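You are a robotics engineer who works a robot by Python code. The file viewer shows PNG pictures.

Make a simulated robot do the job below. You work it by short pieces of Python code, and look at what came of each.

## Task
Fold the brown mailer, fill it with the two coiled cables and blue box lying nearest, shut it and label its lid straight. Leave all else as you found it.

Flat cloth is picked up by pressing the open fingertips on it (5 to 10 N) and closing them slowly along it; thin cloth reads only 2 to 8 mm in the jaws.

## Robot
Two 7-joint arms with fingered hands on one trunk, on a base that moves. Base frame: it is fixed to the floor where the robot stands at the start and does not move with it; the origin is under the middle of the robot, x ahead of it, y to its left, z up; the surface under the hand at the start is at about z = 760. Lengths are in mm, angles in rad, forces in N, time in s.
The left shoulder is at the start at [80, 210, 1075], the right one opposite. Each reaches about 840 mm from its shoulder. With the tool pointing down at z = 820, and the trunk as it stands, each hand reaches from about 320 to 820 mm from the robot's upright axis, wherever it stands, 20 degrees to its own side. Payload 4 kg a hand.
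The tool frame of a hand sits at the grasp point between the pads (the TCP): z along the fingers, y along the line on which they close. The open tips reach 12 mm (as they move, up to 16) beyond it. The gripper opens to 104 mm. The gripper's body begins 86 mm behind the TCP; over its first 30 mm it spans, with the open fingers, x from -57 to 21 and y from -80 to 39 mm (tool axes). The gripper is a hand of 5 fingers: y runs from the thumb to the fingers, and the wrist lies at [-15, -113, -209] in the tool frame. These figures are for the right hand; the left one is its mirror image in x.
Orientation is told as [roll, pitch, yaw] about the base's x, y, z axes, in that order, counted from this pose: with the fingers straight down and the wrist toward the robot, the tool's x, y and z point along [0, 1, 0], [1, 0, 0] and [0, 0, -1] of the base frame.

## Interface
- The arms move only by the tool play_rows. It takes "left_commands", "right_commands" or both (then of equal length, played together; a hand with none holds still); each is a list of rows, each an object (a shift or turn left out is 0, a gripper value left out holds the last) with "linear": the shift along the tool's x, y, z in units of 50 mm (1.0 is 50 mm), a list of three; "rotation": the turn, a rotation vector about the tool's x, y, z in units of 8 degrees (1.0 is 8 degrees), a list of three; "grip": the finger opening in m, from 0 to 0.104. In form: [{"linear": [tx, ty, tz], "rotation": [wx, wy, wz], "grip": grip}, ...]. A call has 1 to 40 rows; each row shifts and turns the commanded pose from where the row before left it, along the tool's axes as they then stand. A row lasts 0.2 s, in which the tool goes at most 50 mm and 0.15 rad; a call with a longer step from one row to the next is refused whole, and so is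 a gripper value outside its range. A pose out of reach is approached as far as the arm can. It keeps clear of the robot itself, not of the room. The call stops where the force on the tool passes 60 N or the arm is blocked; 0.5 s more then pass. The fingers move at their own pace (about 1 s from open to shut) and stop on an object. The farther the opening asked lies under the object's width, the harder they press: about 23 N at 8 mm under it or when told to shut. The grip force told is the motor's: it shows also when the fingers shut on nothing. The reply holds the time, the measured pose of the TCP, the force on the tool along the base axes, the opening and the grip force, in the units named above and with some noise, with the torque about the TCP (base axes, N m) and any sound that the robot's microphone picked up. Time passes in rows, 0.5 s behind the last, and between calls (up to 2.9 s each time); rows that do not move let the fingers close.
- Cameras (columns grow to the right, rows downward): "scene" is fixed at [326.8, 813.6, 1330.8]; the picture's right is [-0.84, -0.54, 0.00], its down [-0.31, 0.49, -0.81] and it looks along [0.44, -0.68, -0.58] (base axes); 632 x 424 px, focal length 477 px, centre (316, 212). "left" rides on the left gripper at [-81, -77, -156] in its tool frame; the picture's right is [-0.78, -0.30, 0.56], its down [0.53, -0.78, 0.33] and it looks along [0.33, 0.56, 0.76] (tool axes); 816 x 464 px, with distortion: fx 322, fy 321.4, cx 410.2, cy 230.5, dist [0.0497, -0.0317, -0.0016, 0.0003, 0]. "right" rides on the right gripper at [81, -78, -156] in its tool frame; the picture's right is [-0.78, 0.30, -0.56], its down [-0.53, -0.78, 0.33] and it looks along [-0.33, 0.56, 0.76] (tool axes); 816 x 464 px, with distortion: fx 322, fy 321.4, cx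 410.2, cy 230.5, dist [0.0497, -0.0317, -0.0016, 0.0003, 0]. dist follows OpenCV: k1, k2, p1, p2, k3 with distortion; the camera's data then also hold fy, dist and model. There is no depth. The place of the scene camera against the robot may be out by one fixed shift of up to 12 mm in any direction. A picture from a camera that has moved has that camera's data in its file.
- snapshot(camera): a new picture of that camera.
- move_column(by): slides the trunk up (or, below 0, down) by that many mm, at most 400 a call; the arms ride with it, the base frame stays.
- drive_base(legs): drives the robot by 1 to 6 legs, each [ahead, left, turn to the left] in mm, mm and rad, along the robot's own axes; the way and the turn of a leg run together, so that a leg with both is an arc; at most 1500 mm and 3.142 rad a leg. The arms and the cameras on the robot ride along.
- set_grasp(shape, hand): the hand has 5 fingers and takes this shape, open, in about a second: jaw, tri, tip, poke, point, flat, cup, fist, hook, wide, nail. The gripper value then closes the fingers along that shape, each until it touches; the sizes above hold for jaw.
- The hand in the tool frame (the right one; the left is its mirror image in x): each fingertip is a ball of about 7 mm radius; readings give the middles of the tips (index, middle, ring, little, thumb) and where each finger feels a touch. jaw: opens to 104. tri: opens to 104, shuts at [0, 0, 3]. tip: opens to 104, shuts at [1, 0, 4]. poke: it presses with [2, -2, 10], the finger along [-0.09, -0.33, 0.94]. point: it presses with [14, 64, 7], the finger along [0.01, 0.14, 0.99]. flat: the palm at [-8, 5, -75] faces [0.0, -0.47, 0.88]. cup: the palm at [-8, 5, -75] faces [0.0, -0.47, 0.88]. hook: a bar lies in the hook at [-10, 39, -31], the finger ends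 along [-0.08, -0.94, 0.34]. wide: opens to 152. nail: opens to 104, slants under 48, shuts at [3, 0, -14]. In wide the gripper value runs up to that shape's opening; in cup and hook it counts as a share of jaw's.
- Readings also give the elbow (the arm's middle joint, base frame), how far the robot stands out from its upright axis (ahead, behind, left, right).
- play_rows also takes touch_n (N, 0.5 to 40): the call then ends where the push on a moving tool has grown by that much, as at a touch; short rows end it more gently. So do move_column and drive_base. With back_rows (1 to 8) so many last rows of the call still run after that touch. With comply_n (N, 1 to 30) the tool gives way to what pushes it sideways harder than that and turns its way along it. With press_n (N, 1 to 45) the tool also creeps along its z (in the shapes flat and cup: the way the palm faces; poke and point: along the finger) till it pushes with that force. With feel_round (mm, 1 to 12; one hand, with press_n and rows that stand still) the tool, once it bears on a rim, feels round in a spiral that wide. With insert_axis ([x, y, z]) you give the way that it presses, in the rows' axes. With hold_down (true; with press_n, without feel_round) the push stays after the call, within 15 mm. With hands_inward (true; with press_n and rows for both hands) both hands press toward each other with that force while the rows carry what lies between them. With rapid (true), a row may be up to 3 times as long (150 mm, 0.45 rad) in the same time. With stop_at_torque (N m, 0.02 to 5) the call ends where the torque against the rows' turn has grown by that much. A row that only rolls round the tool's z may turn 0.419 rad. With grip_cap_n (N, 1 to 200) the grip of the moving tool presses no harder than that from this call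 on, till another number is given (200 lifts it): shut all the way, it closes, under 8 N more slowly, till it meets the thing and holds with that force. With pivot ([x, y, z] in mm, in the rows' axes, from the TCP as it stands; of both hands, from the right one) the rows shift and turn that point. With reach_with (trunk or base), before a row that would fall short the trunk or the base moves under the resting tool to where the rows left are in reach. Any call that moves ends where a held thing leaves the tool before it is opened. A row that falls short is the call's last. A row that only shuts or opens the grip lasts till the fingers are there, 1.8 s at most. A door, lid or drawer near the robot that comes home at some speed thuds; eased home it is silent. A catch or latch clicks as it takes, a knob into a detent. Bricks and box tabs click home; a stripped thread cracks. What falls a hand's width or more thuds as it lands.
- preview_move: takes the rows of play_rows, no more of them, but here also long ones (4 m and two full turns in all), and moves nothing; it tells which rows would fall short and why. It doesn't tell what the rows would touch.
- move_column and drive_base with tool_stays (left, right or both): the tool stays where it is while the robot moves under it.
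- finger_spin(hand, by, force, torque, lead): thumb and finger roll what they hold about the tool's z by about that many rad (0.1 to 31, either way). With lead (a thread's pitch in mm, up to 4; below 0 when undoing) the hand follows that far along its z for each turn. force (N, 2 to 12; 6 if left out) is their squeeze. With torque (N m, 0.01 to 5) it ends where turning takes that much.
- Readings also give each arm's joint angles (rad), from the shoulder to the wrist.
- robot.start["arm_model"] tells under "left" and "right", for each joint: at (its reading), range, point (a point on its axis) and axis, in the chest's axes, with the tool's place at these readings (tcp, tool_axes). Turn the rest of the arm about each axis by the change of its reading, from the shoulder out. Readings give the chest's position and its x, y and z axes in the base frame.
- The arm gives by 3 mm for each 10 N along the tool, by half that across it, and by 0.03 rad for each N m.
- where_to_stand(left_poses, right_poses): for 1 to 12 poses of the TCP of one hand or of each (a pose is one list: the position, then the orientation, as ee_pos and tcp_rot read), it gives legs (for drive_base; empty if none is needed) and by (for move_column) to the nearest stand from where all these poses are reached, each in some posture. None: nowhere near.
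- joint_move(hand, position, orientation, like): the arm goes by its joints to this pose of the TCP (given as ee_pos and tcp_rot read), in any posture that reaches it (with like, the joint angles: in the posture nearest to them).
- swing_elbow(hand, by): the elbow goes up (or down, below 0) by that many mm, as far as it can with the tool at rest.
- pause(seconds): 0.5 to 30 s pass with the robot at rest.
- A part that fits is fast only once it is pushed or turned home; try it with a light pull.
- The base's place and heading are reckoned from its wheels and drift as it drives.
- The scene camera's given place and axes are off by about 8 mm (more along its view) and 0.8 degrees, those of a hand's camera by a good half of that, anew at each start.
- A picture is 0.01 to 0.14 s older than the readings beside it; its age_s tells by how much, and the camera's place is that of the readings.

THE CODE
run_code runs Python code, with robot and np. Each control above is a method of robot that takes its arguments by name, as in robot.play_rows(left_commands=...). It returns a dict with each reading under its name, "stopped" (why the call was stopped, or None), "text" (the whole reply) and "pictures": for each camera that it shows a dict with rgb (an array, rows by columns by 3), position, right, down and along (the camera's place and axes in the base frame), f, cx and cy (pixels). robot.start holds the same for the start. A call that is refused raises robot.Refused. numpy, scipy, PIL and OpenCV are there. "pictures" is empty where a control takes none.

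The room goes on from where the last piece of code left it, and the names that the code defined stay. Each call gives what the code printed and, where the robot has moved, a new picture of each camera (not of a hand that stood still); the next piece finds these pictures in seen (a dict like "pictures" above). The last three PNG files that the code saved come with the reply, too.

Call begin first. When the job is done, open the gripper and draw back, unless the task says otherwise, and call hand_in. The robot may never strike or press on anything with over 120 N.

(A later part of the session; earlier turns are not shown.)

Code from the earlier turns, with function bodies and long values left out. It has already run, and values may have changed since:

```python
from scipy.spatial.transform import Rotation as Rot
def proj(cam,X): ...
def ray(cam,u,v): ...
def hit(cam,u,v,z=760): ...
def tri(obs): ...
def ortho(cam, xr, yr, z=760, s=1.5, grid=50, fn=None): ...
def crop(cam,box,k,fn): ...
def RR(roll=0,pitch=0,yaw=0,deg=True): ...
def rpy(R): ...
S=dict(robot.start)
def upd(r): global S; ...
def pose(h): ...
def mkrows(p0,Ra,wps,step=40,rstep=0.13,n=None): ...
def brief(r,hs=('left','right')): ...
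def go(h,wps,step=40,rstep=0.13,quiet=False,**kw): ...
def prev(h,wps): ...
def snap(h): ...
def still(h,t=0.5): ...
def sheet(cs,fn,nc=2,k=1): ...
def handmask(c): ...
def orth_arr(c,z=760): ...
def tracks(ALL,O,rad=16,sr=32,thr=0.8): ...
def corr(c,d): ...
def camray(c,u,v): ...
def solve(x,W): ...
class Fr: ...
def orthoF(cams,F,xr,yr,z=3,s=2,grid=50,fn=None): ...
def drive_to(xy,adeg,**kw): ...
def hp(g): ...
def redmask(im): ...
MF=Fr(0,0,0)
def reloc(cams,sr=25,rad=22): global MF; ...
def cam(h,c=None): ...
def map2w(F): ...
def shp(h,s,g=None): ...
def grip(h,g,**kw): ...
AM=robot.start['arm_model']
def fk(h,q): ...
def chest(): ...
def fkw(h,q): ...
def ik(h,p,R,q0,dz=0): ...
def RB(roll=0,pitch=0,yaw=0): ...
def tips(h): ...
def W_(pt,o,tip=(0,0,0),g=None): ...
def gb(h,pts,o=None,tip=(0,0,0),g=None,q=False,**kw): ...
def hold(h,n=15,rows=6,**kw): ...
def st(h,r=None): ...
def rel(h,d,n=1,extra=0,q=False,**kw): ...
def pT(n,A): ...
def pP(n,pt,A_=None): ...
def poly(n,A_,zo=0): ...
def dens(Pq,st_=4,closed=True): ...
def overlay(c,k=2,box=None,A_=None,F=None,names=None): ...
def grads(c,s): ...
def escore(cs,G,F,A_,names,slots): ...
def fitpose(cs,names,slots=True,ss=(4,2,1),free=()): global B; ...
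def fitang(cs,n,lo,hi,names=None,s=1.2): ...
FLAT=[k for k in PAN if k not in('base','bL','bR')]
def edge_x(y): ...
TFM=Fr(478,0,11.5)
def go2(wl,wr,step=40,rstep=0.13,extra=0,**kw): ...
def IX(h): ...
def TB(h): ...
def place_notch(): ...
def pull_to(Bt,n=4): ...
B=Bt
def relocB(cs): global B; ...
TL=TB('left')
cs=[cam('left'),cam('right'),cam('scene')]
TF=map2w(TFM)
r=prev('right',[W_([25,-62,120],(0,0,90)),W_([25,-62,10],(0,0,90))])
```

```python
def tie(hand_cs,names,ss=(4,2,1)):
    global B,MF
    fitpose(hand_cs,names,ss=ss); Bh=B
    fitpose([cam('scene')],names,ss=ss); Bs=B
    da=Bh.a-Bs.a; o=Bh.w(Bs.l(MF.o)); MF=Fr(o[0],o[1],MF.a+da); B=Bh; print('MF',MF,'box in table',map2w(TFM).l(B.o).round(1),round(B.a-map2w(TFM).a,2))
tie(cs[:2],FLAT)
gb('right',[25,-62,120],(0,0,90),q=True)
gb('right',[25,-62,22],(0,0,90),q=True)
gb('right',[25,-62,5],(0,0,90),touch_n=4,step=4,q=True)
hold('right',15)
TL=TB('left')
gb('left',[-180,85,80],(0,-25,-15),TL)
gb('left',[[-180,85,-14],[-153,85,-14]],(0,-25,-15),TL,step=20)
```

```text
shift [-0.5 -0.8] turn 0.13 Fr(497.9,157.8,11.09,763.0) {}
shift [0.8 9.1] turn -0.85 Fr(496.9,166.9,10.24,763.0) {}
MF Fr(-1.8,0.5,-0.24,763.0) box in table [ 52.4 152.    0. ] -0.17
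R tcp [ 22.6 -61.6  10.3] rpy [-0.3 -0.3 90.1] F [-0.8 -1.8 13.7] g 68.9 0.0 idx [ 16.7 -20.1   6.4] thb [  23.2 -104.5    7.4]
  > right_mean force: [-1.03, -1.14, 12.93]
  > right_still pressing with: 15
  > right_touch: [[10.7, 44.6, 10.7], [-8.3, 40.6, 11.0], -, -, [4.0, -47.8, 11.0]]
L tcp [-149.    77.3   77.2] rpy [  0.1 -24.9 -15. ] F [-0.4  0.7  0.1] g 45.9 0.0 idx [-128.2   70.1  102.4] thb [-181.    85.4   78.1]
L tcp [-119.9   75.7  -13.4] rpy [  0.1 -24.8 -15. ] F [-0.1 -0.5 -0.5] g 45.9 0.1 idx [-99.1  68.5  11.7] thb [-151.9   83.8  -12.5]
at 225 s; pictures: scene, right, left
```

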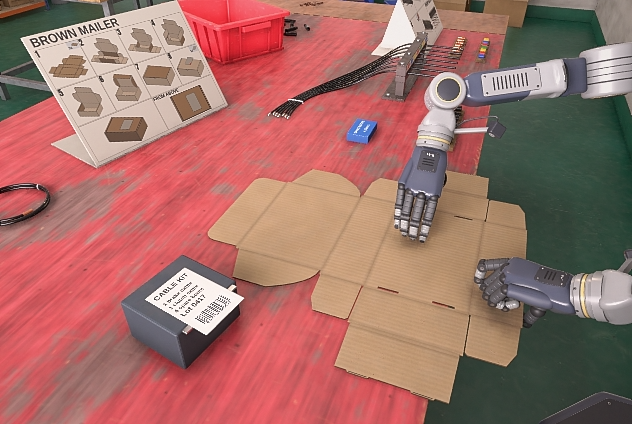

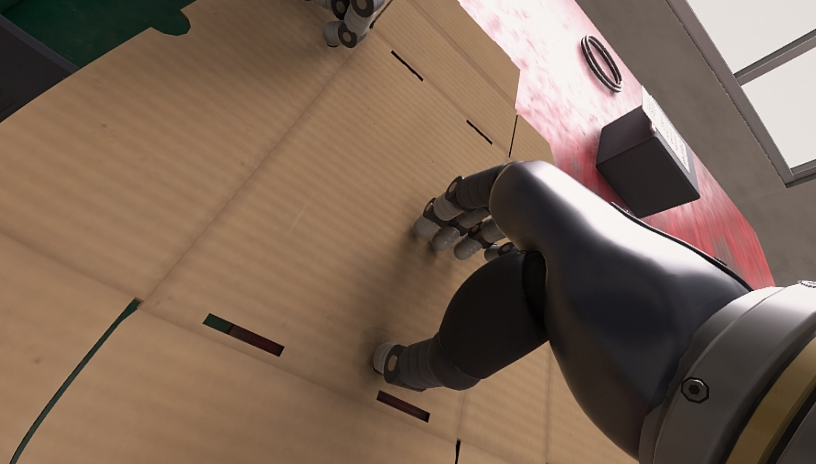

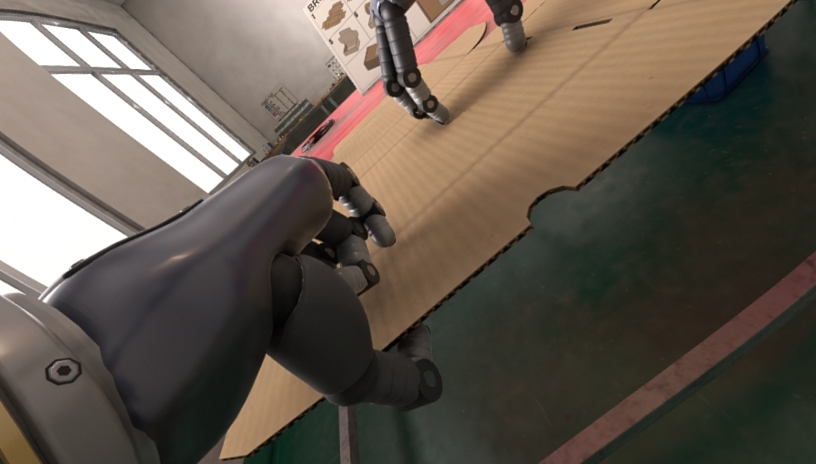

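```python
def arcF(th,y=85,r=66,d=8.5):
    t=np.radians(th); return [-84.5-r*np.cos(t)-d*np.sin(t),y,0+r*np.sin(t)-d*np.cos(t)]
def mf(h,t=1.0):
    r=upd(robot.pause(seconds=t)); f=B.R.T@np.array(r[h+'_mean force']); return f.round(2)
print(mf('left'))
for seg in ((0,10,20),(30,40,50),(60,70,80,90)):
    r=go('left',[W_(arcF(t),(0,-25+t*25/90,-15),TL) for t in seg],step=6,quiet=True); st('left',r); print(seg[-1],mf('left'))
cs=[cam('left'),cam('right'),cam('scene')]
fitang(cs,'F',60,110,['F','eFL','eFR'])
sheet([overlay(c,1) for c in cs],'a.png',2)
```

```text
[ 0.2  -0.17  0.04]
L tcp [-116.4   77.3    8.9] rpy [ -0.1 -19.8 -14.9] F [-1.7  0.  -4.4] g 46.7 0.0 idx [-93.5  69.7  32. ] thb [-149.6   85.3   10.9]
  > left_touch: [-, -, -, -, [-1.9, -28.2, -18.4]]
20 [-0.52  0.68 -4.29]
L tcp [-102.3   77.8   37.5] rpy [  0.2 -11.5 -15.3] F [-2.9  1.9 -4.1] g 47.0 0.0 idx [-76.5  69.1  56.9] thb [-135.4   85.7   45.3]
  > left_touch: [-, -, -, -, [-0.2, -27.4, -18.1]]
50 [-2.54  2.39 -4.43]
L tcp [-65.3  77.8  53.6] rpy [ -0.2   0.1 -15.2] F [-3.9  0.5 -2. ] g 46.1 0.1 idx [-36.2  68.4  67.2] thb [-95.3  84.4  68.8]
  > left_touch: [-, -, -, -, [-0.1, -25.2, -16.1]]
90 [-3.23  0.51 -2.24]
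F 86.0 score 115.0 med 74.9
at 234 s; pictures: scene, right, left, a.png
```

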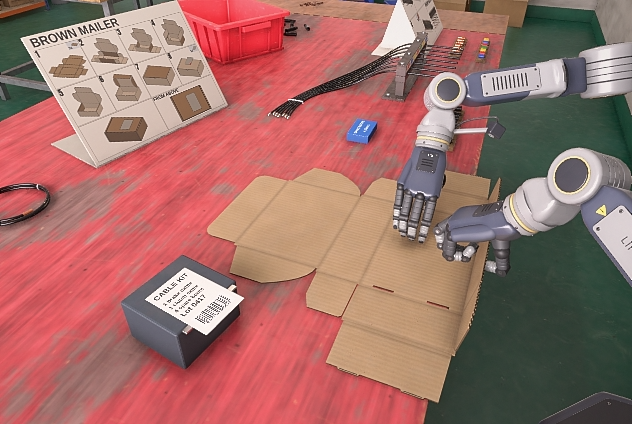

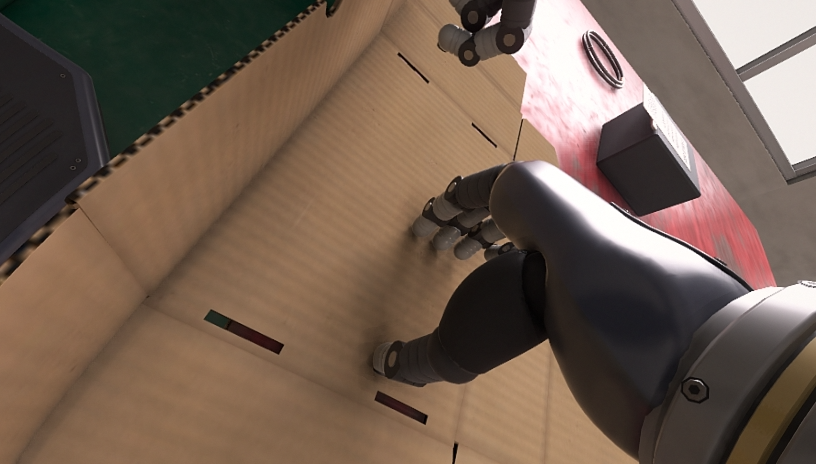

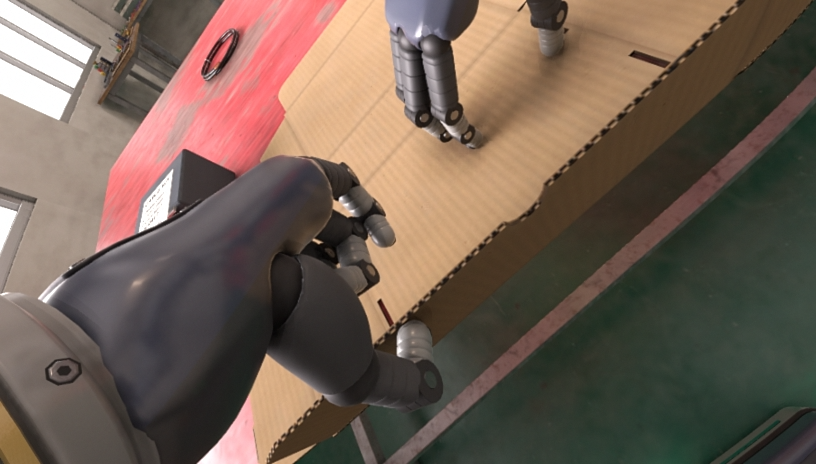

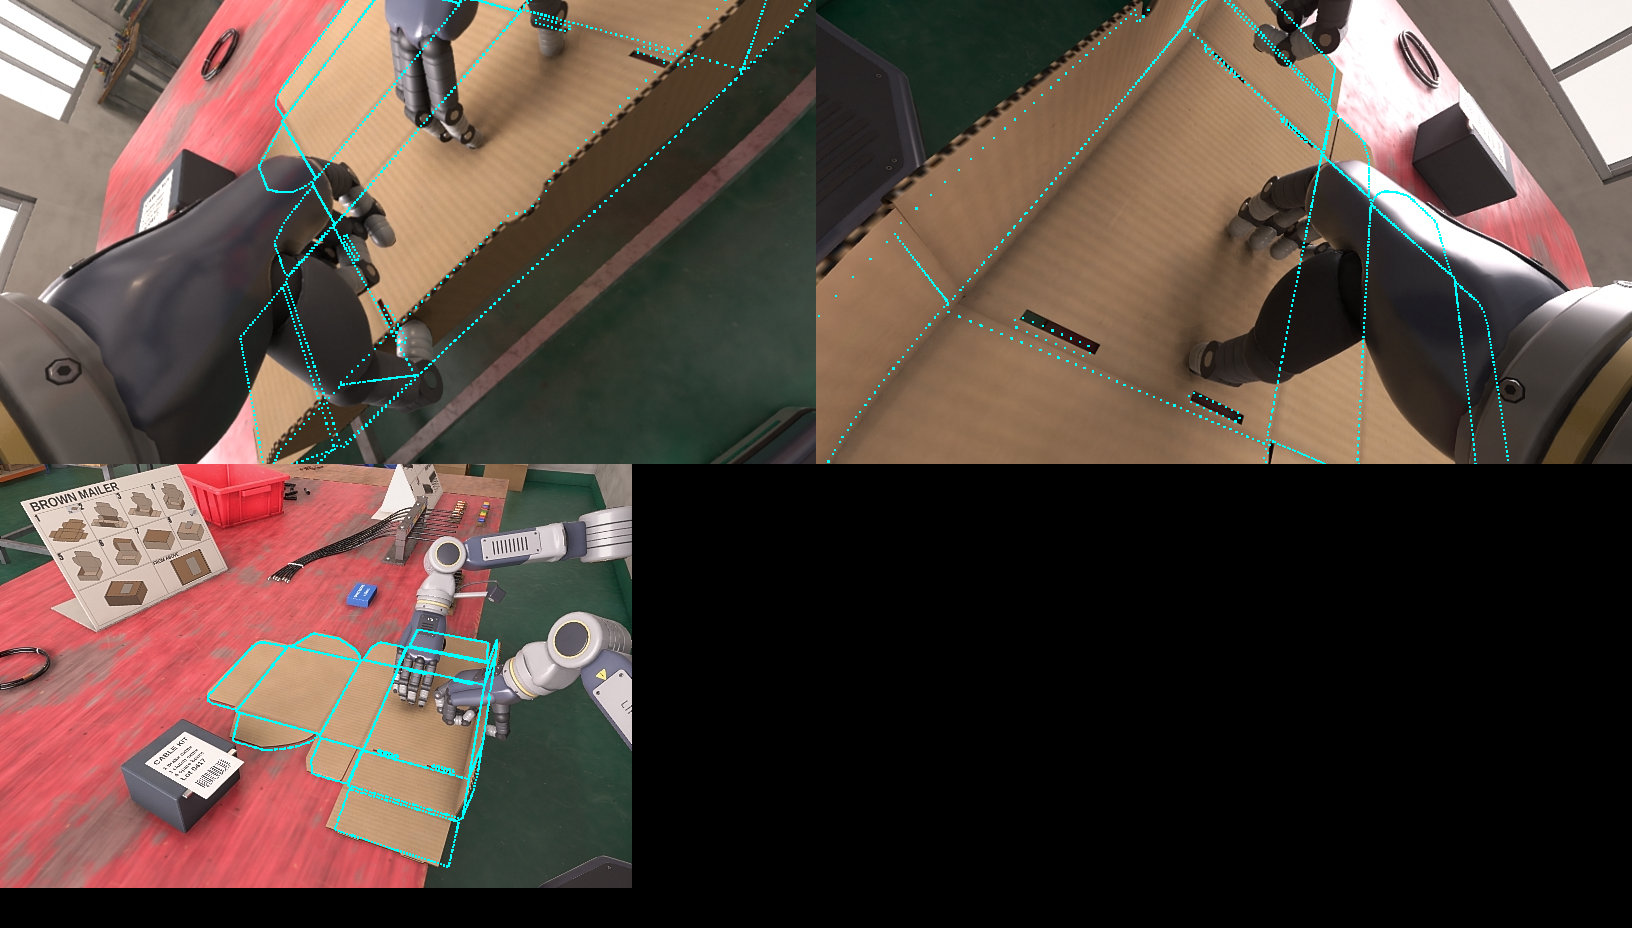

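```python
for seg in ((80,),(70,),(60,),(50,),(40,)):
    r=go('left',[W_(arcF(t),(0,-25+t*25/90,-15),TL) for t in seg],step=6,quiet=True); f=mf('left',0.6); print(seg[-1],f,S.get('left_touch') if 'left_touch' in r else None)
    if np.linalg.norm(f)<0.6: break
cs=[cam('left'),cam('right'),cam('scene')]
NF=[k for k in FLAT if k not in ('F','eFL','eFR')]
fitpose(cs,NF)
fitang(cs,'F',20,110,['F','eFL','eFR'])
sheet([overlay(c,1) for c in cs],'a.png',2)
```

```text
80 [-2.22  0.22  0.28] [None, None, None, None, [0.7, -23.8, -15.9]]
70 [-1.22 -0.22 -0.87] [None, None, None, None, [0.3, -24.0, -17.3]]
60 [0.02 0.07 0.16] None
shift [5.5 1.9] turn -1.55 Fr(503.0,160.7,9.53,763.0) {}
F 54.0 score 191.9 med 75.9
at 239 s; pictures: scene, left, a.png
```

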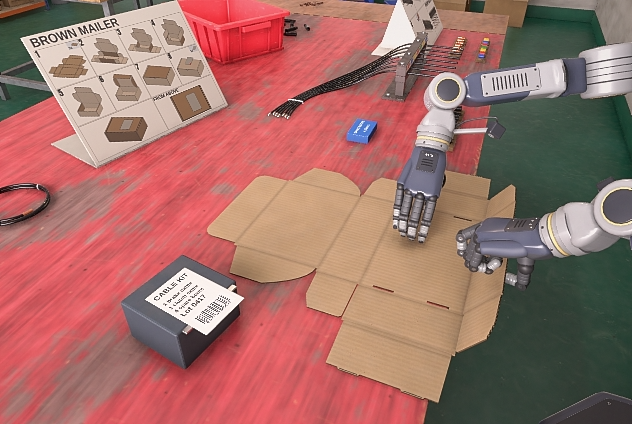

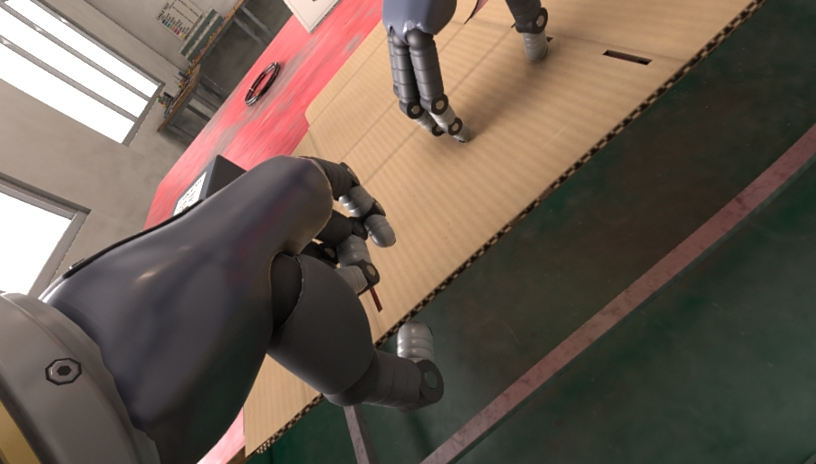

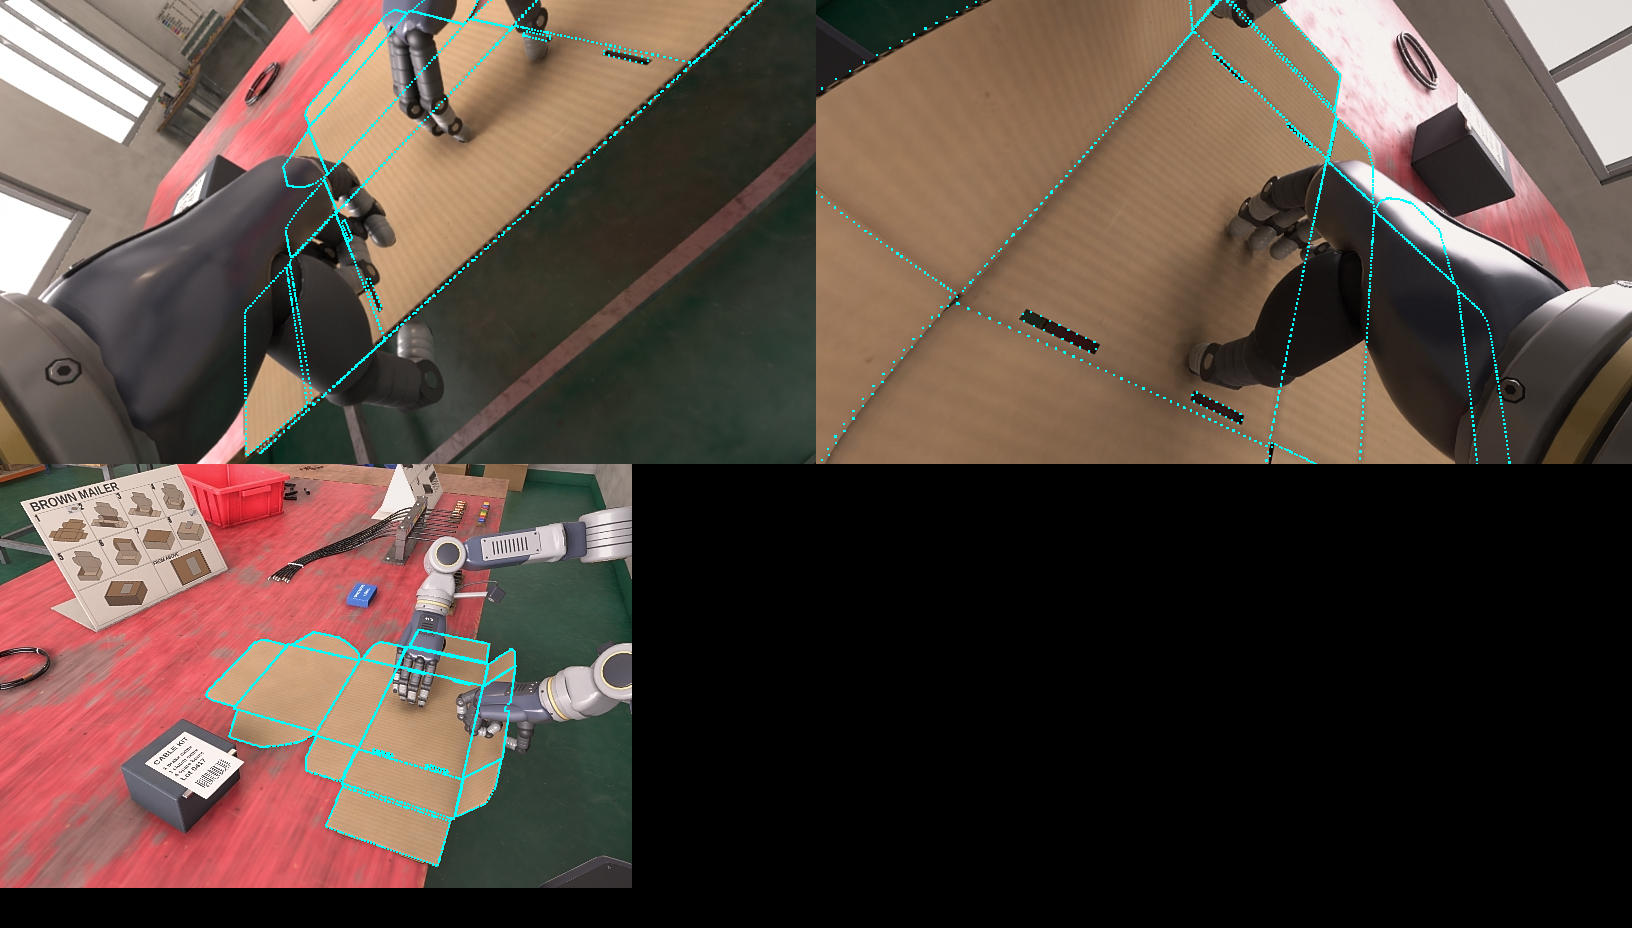

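```python
hold('right',28)
r=go('left',[W_(arcF(t,75),(0,min(5,-25+t*25/90),-15),TL) for t in (55,65,75,85,95,105,112,118)],step=6,quiet=True); st('left',r); print(mf('left'))
cs=[cam('left'),cam('right'),cam('scene')]
fitpose(cs,NF,ss=(2,1))
fitang(cs,'F',90,130,['F','eFL','eFR'])
sheet([overlay(c,1) for c in cs],'a.png',2)
r=go('left',[W_(arcF(t,75),(0,0,-15),TL) for t in (105,95,85,75)],step=6,quiet=True); st('left',r); print(mf('left'))
cs=[cam('left'),cam('right'),cam('scene')]
fitpose(cs,NF,ss=(2,1))
fitang(cs,'F',60,130,['F','eFL','eFR'])
sheet([overlay(c,1) for c in cs],'b.png',2)
```

```text
R tcp [ 21.4 -60.   11.7] rpy [-0.6 -0.2 91.2] F [ 0.   0.3 28.3] g 71.6 0.0 idx [ 14.6 -18.3   8. ] thb [  22.6 -103.3    8.9]
  > right_mean force: [1.28, 1.69, 26.17]
  > right_still pressing with: 28
  > right_touch: [[10.5, 46.3, 10.6], [-8.1, 41.3, 11.7], -, -, [3.7, -49.5, 11.0]]
L tcp [-34.9  66.   46.6] rpy [  0.1   5.  -15.1] F [-3.   0.   0.5] g 45.6 0.1 idx [-4.8 56.3 57.5] thb [-63.3  72.1  63.5]
  > left_touch: [-, -, -, -, [2.1, -24.7, -8.0]]
[-3.76 -0.38  0.49]
shift [0.1 0.2] turn -0.08 Fr(503.0,160.9,9.46,763.0) {}
F 119.5 score 176.4 med 84.0
L tcp [-77.7  69.4  44.9] rpy [  0.   -0.1 -15. ] F [ 0.2 -0.4 -0.2] g 45.1 0.2 idx [-48.7  60.1  58.6] thb [-107.1   76.6   59.9]
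[0.2  0.05 0.14]
shift [-0.6 -0.4] turn -0.1 Fr(502.5,160.5,9.36,763.0) {}
F 80.5 score 153.4 med 74.9
at 249 s; pictures: scene, left, a.png, b.png
```

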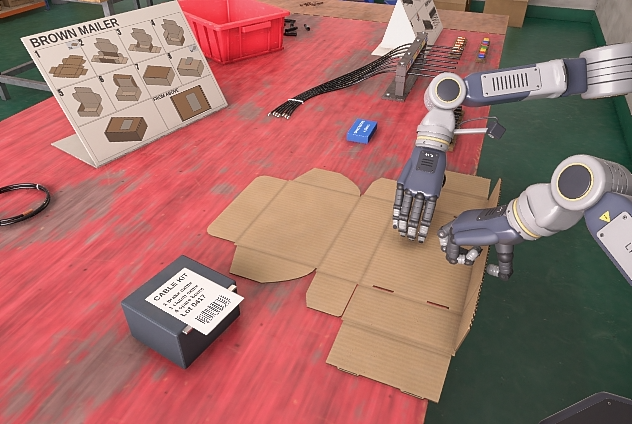

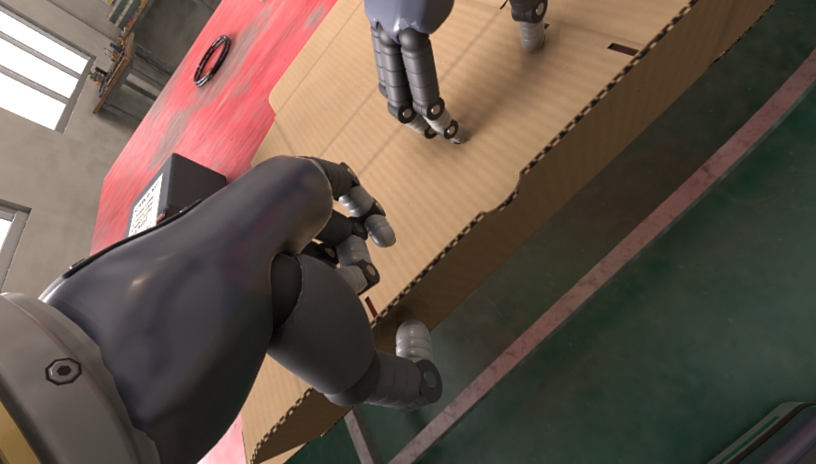

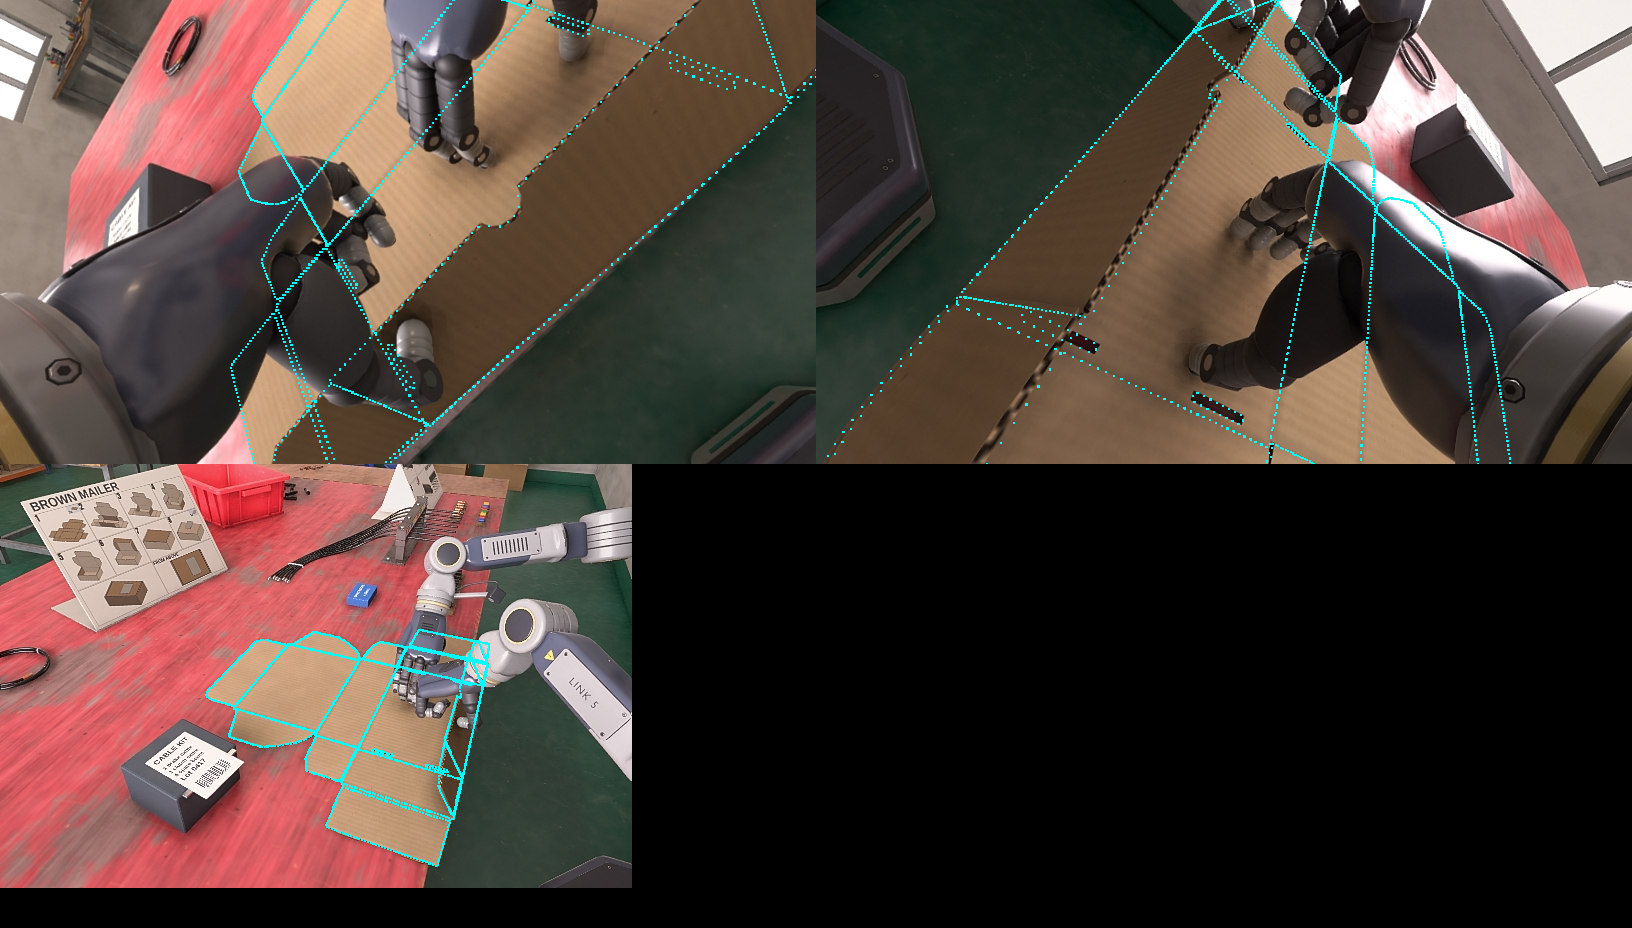

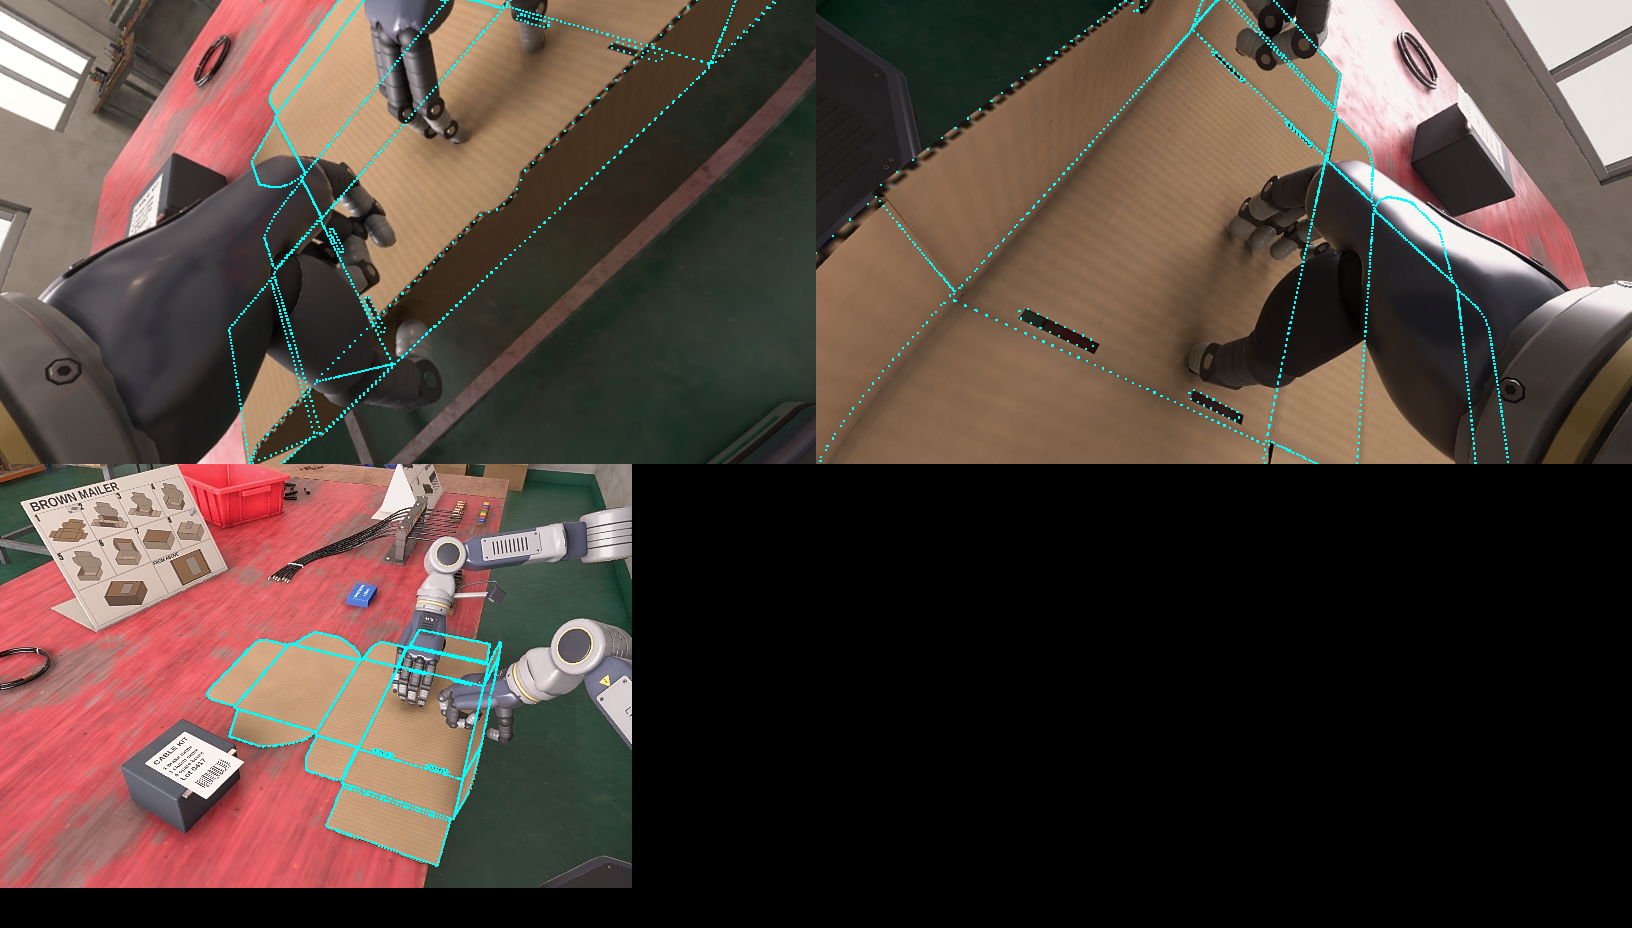

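```python
r=go('left',[W_(arcF(t,85),(0,min(10,max(0,(t-90)/3)),-15),TL) for t in (75,90,105,118,126,134)],step=6,quiet=True); st('left',r); print(mf('left'))
cs=[cam('left'),cam('right'),cam('scene')]
fitpose(cs,NF,ss=(2,1))
fitang(cs,'F',110,150,['F','eFL','eFR'])
r=go('left',[W_(arcF(t,85),(0,0,-15),TL) for t in (120,105,90,80)],step=6,quiet=True); st('left',r); print(mf('left'))
gb('left',[-110,100,130],None,TL)
cs=[cam('left',still('left')),cam('right'),cam('scene')]
fitpose(cs,NF,ss=(2,1))
fitang(cs,'F',60,130,['F','eFL','eFR'])
sheet([overlay(c,1) for c in cs],'b.png',2)
```

```text
L tcp [-23.   77.3  35.6] rpy [  0.2   9.8 -14.7] F [-5.5 -0.1  1. ] g 46.8 0.1 idx [ 7.9 67.6 43.8] thb [-52.6  83.6  54.4]
  > left_touch: [-, -, -, -, [2.2, -26.6, -5.1]]
[-4.78 -0.37  1.77]
shift [ 0.8 -0.3] turn 0.22 Fr(503.3,160.3,9.58,763.0) {}
F 135.5 score 157.9 med 83.1
L tcp [-73.9  78.3  48.5] rpy [  0.1   0.2 -14.8] F [-0.3 -0.4  1. ] g 46.5 0.0 idx [-44.8  69.   62. ] thb [-104.3   85.1   63.4]
[-0.1  -0.09  0.04]
L tcp [-81.6  94.  113.7] rpy [ -0.2   0.2 -15.1] F [-0.3  0.5  0.2] g 46.5 0.1 idx [-52.5  84.6 127.2] thb [-111.9  101.   128.6]
shift [-0.6  0.5] turn -0.16 Fr(502.6,160.7,9.42,763.0) {}
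F 93.5 score 173.9 med 86.6
at 259 s; pictures: scene, left, b.png
```

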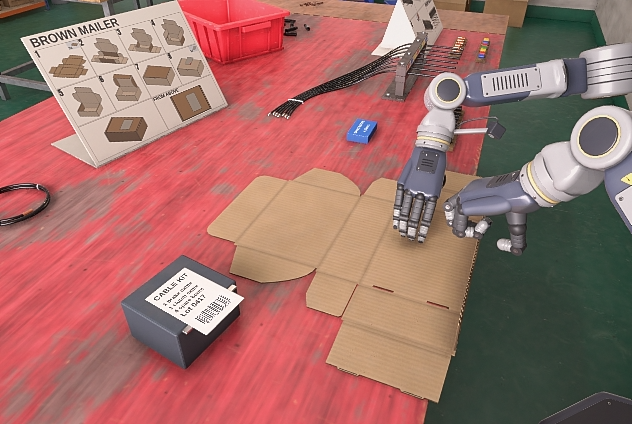

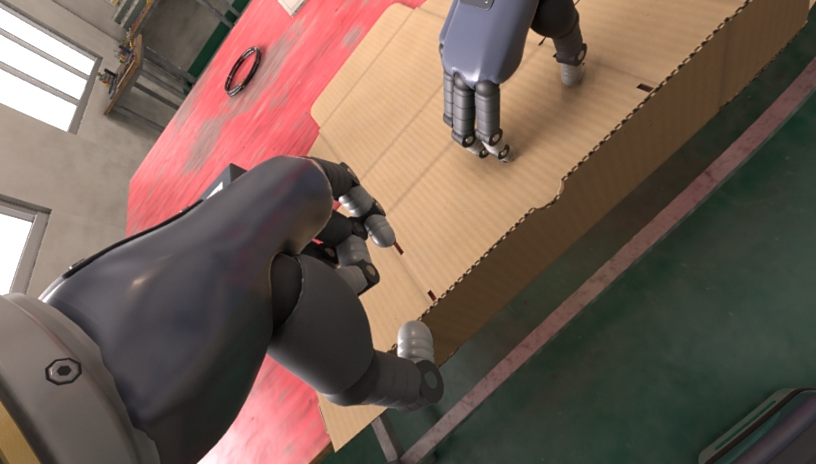

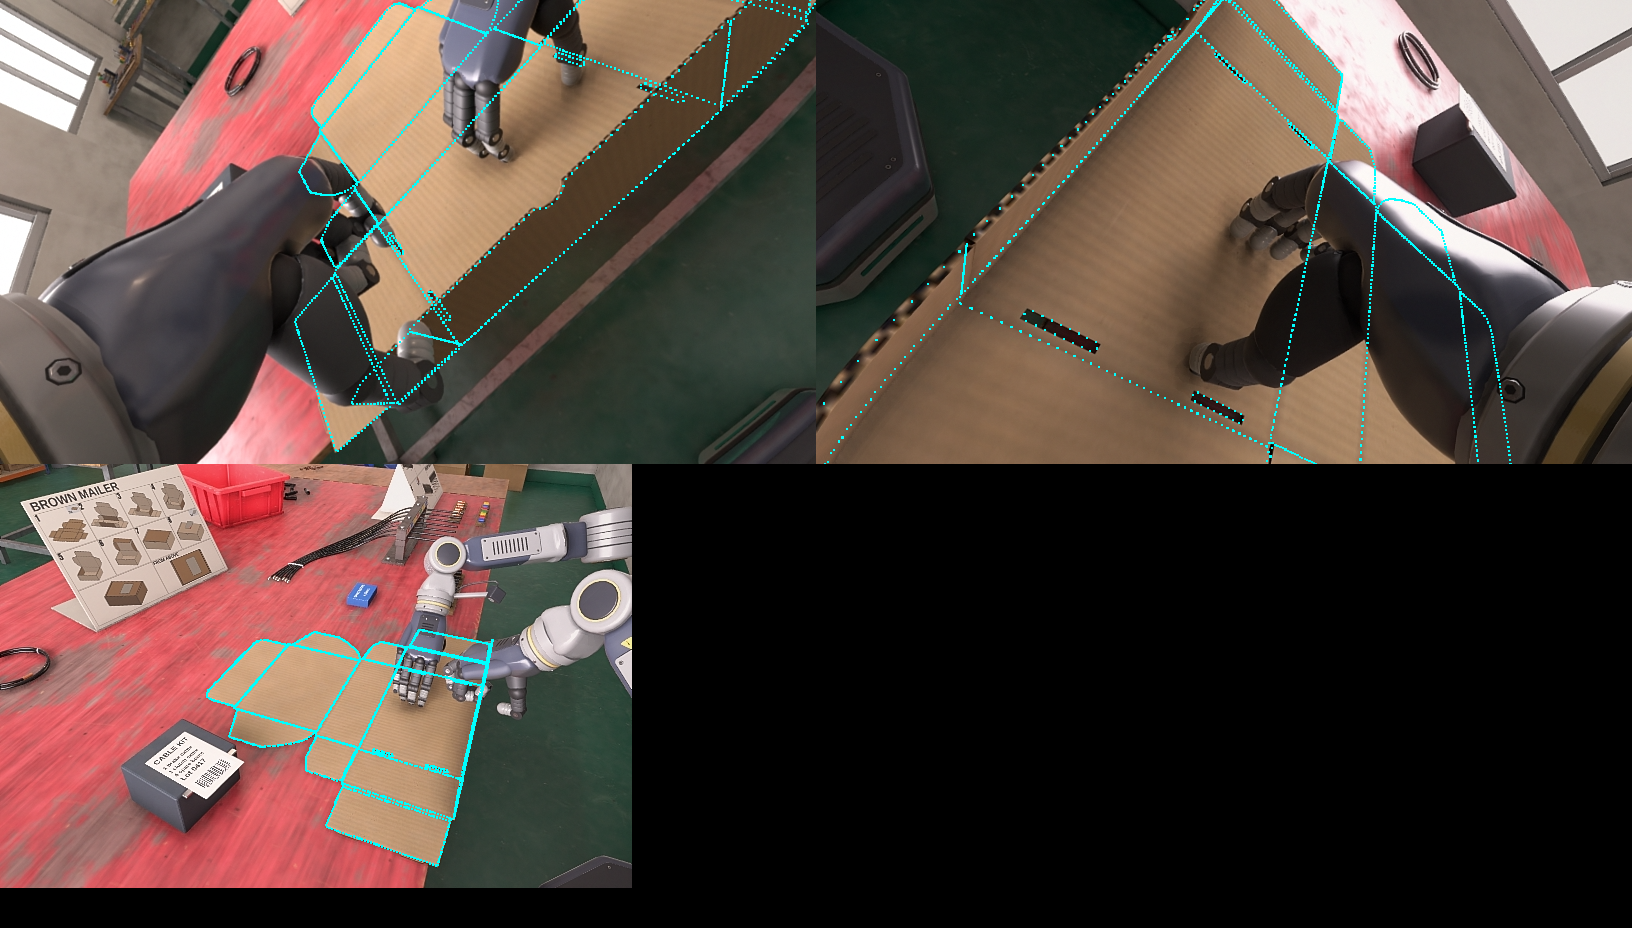

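```python
LO,HI=np.array(AM['left']['range']).T
_ax={h:[np.array(a)/np.linalg.norm(a) for a in AM[h]['axis']] for h in AM}
def rod(a,t):
    K=np.array([[0,-a[2],a[1]],[a[2],0,-a[0]],[-a[1],a[0],0]]); return np.eye(3)+np.sin(t)*K+(1-np.cos(t))*K@K
def fkj(h,q):
    m=AM[h];R=np.eye(3);t=np.zeros(3);pts=[];axs=[]
    for i in range(7):
        a=_ax[h][i];p=np.array(m['point'][i]); pts.append(R@p+t);axs.append(R@a)
        Ri=rod(a,q[i]-m['at'][i]); t=t+R@(p-Ri@p); R=R@Ri
    P_=R@np.array(m['tcp'])+t;pts=np.array(pts);axs=np.array(axs)
    return P_,R@np.array(m['tool_axes']).T,pts,np.vstack([np.cross(axs,P_-pts).T,200*axs.T])
def ikc(h,p,R,q,it=60):
    q=np.array(q,float);mid=(LO+HI)/2;hw=(HI-LO)/2
    for k in range(it):
        a,b,pts,J=fkj(h,q); e=np.r_[p-a,200*Rot.from_matrix(R@b.T).as_rotvec()]
        Jp=J.T@np.linalg.inv(J@J.T+100*np.eye(6)); u=(q-mid)/hw
        dq=Jp@e+(np.eye(7)-Jp@J)@(-0.5*u**5/hw)*(k<it-10)
        q=np.clip(q+dq/max(1,np.abs(dq).max()/0.4),LO,HI)
    return q,np.linalg.norm(e),np.minimum(q-LO,HI-q).min(),pts
QN=[1.0,1.2,-1.1,1.6,1.3,-1.3,0.0]
def check(h,wps,stand,q0=QN,v=True):
    # stand: (x,y,heading,chest z) in box frame
    C=Fr(*B.w([stand[0],stand[1],0])[:2],B.a+stand[2],stand[3]); q=q0;out=[]
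    for w in wps:
        q,e,m,pts=ikc(h,C.l(w[0]),C.R.T@w[1],q); out.append((e,m,q))
        if v: print('  err %.0f margin %.2f'%(e,m),q.round(2),'elbow',B.l(C.w(pts[3])).round())
    return out
def scoopR(th,psi=10,tilt=0):
    t=np.radians(th); Rm=np.array([[np.cos(t),0,np.sin(t)],[np.sin(t),0,-np.cos(t)],[0,1,0]]).T
    return B.R@Rm@rod([0,1,0],np.radians(psi))@rod([1,0,0],np.radians(-tilt))
def arcK(th,r=135,y=-132,d=8.5):
    t=np.radians(th); return [84.5+r*np.cos(t)+d*np.sin(t),y,r*np.sin(t)-d*np.cos(t)]
MT=np.array([-11,42,4.])
wp=[W_(arcK(t),scoopR(min(t,90)),MT) for t in (90,60,30,7)]+[W_(arcK(133),scoopR(90),MT)]
for stand in ((-570,0,0,1143),(-500,0,0,1100),(-470,-60,10,1100),(-440,-80,10,1100)):
    print(stand); check('right',wp,stand)
    check('left',[W_([-75,30,86],(0,-15,-60),TL),W_([0,60,10],(0,0,-90)),W_([-80,20,10],(0,-10,-20))],stand)
```

```text
(-570, 0, 0, 1143)
  err 0 margin 0.80 [ 0.38  0.59 -0.19  0.83  1.89 -1.19 -0.12] elbow [-354. -271.  120.]
  err 0 margin 0.57 [ 0.32  0.86 -0.2   0.61  1.57 -1.12  0.48] elbow [-290. -282.  169.]
  err 213 margin 0.00 [ 0.21  1.33 -0.15  0.03  1.38 -1.16  0.69] elbow [-202. -267.  328.]
  err 343 margin 0.00 [ 0.13  1.63 -0.16  0.03  1.3  -1.16  0.76] elbow [-195. -255.  369.]
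  err 0 margin 0.70 [ 0.4   0.27 -0.04  1.16  1.76 -1.31 -0.08] elbow [-437. -235.   85.]
  err 0 margin 0.97 [ 0.65  0.81 -1.28  1.59  1.11 -0.94 -0.39] elbow [-334.  354.  171.]
  err 0 margin 0.74 [ 0.33  1.07 -1.16  0.82  1.55 -1.27 -1.28] elbow [-253.  309.  229.]
  err 0 margin 0.82 [ 0.58  0.35 -1.23  1.74  0.04 -1.08  0.41] elbow [-422.  278.   97.]
(-500, 0, 0, 1100)
  err 0 margin 0.88 [ 0.71  0.39 -0.52  1.3   1.88 -1.12  0.12] elbow [-354. -283.   53.]
  err 0 margin 0.93 [ 0.61  0.66 -0.56  1.15  1.61 -1.08  0.8 ] elbow [-288. -318.   90.]
  err 0 margin 0.62 [ 0.43  0.99 -0.58  0.65  1.54 -1.21  1.17] elbow [-207. -322.  159.]
  err 182 margin 0.00 [ 0.2   1.33 -0.43  0.03  1.43 -1.36  1.14] elbow [-130. -258.  286.]
  err 0 margin 0.65 [ 0.74  0.06 -0.3   1.54  1.72 -1.36  0.1 ] elbow [-428. -214.   36.]
  err 0 margin 0.65 [ 0.8   0.83 -1.38  1.92  1.01 -1.04 -0.14] elbow [-283.  380.  134.]
  err 0 margin 0.76 [ 0.57  1.08 -1.35  1.29  1.57 -1.25 -1.  ] elbow [-213.  367.  192.]
  err 0 margin 0.53 [ 0.86  0.3  -1.58  2.04 -0.05 -1.28  0.49] elbow [-379.  290.   51.]
(-470, -60, 10, 1100)
  err 0 margin 0.87 [ 0.93  0.12 -0.52  1.59  1.72 -1.14  0.18] elbow [-350. -274.   37.]
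  err 0 margin 0.92 [ 0.82  0.41 -0.55  1.49  1.42 -1.09  0.94] elbow [-279. -326.   55.]
  err 0 margin 0.83 [ 0.73  0.75 -0.68  1.13  1.41 -1.18  1.41] elbow [-199. -366.  106.]
  err 0 margin 0.63 [ 0.57  0.98 -0.73  0.67  1.53 -1.3   1.55] elbow [-140. -360.  158.]
  err 0 margin 0.64 [ 0.77 -0.21 -0.15  1.77  1.68 -1.37  0.06] elbow [-427. -210.   48.]
  err 0 margin 0.66 [ 0.79  0.84 -1.39  1.91  1.17 -1.06 -0.32] elbow [-319.  352.  136.]
  err 0 margin 0.71 [ 0.5   1.1  -1.36  1.26  1.63 -1.3  -1.11] elbow [-235.  339.  197.]
  err 0 margin 0.48 [ 0.96  0.5  -1.78  2.08  0.13 -1.2   0.52] elbow [-384.  302.   77.]
(-440, -80, 10, 1100)
  err 0 margin 0.85 [ 0.92 -0.01 -0.49  1.7   1.66 -1.16  0.18] elbow [-348. -267.   37.]
  err 0 margin 0.91 [ 0.81  0.3  -0.53  1.62  1.34 -1.1   0.98] elbow [-275. -324.   45.]
  err 0 margin 0.82 [ 0.75  0.64 -0.68  1.29  1.32 -1.19  1.49] elbow [-193. -376.   87.]
  err 0 margin 0.73 [ 0.65  0.88 -0.8   0.9   1.49 -1.28  1.67] elbow [-136. -388.  134.]
  err 0 margin 0.66 [ 0.67 -0.34 -0.08  1.85  1.7  -1.34  0.01] elbow [-432. -219.   61.]
  err 0 margin 0.55 [ 0.95  0.8  -1.46  2.02  1.18 -1.09 -0.35] elbow [-325.  341.  128.]
  err 0 margin 0.71 [ 0.63  1.08 -1.42  1.4   1.63 -1.29 -1.09] elbow [-232.  343.  195.]
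  err 0 margin 0.38 [ 1.04  0.78 -2.01  2.19  0.14 -1.13  0.8 ] elbow [-342.  348.  130.]
at 259 s; pictures: none, as the robot has not moved
```

```python
rel('right',[0,0,110],3,q=True)
go2([W_([-60,260,230],(0,0,-25))],[W_([-60,-260,230],(0,0,25))])
drive_to(B.w([-470,-60,0])[:2],B.a+10)
upd(robot.move_column(by=-40))
go2([W_([-20,250,220],(0,0,-25))],[W_([-20,-250,220],(0,0,25))])
upd(robot.pause(seconds=0.5))
cs=[cam('left'),cam('right')]
tie(cs,FLAT)
cs.append(cam('scene')); fitang(cs,'F',60,130,['F','eFL','eFR'])
print(S['left_joint angles'],S['right_joint angles'],S['chest position'])
sheet([overlay(c,1) for c in cs],'b.png',2)
```

```text
L tcp [-62.6 260.2 231.4] rpy [  0.   -0.1 -25.2] F [ 1.7  0.8 -0.1] g 46.5 0.0 idx [-35.7 245.9 245.1] thb [-91.3 272.4 246.1]
R tcp [ -60.4 -259.7  230.2] rpy [ 0.  -0.2 25. ] F [-0.6  0.1  0.4] g 69.6 0.0 idx [ -25.1 -236.7  226.4] thb [ -98.6 -277.3  227.2]
[52.8, 28.4, 0.343] None
L tcp [-20.2 249.2 219.4] rpy [  0.   -0.1 -25. ] F [-0.6  0.4  0.4] g 46.5 0.1 idx [  6.7 234.9 233. ] thb [-49.  261.2 234.2]
R tcp [ -19.8 -250.2  220.5] rpy [-0.2  0.  25. ] F [-0.4  0.3 -0.6] g 69.6 0.1 idx [  15.5 -227.2  216.5] thb [ -58.  -267.9  217.7]
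shift [1.5 0.8] turn -0.06 Fr(504.0,161.7,9.36,763.0) {}
shift [-0.8 -3.5] turn 0.34 Fr(503.7,158.1,9.69,763.0) {}
MF Fr(-2.5,7.1,-0.58,763.0) box in table [ 58.2 151.1   0. ] -1.57
F 94.5 score 239.4 med 110.9
[0.96, 1.248, -0.897, 1.765, 1.318, -1.618, -0.014] [1.408, 1.499, -1.115, 2.126, 1.473, -1.412, 0.438] [54.8, 25.6, 1103.1]
at 269 s; pictures: scene, right, left, b.png
```

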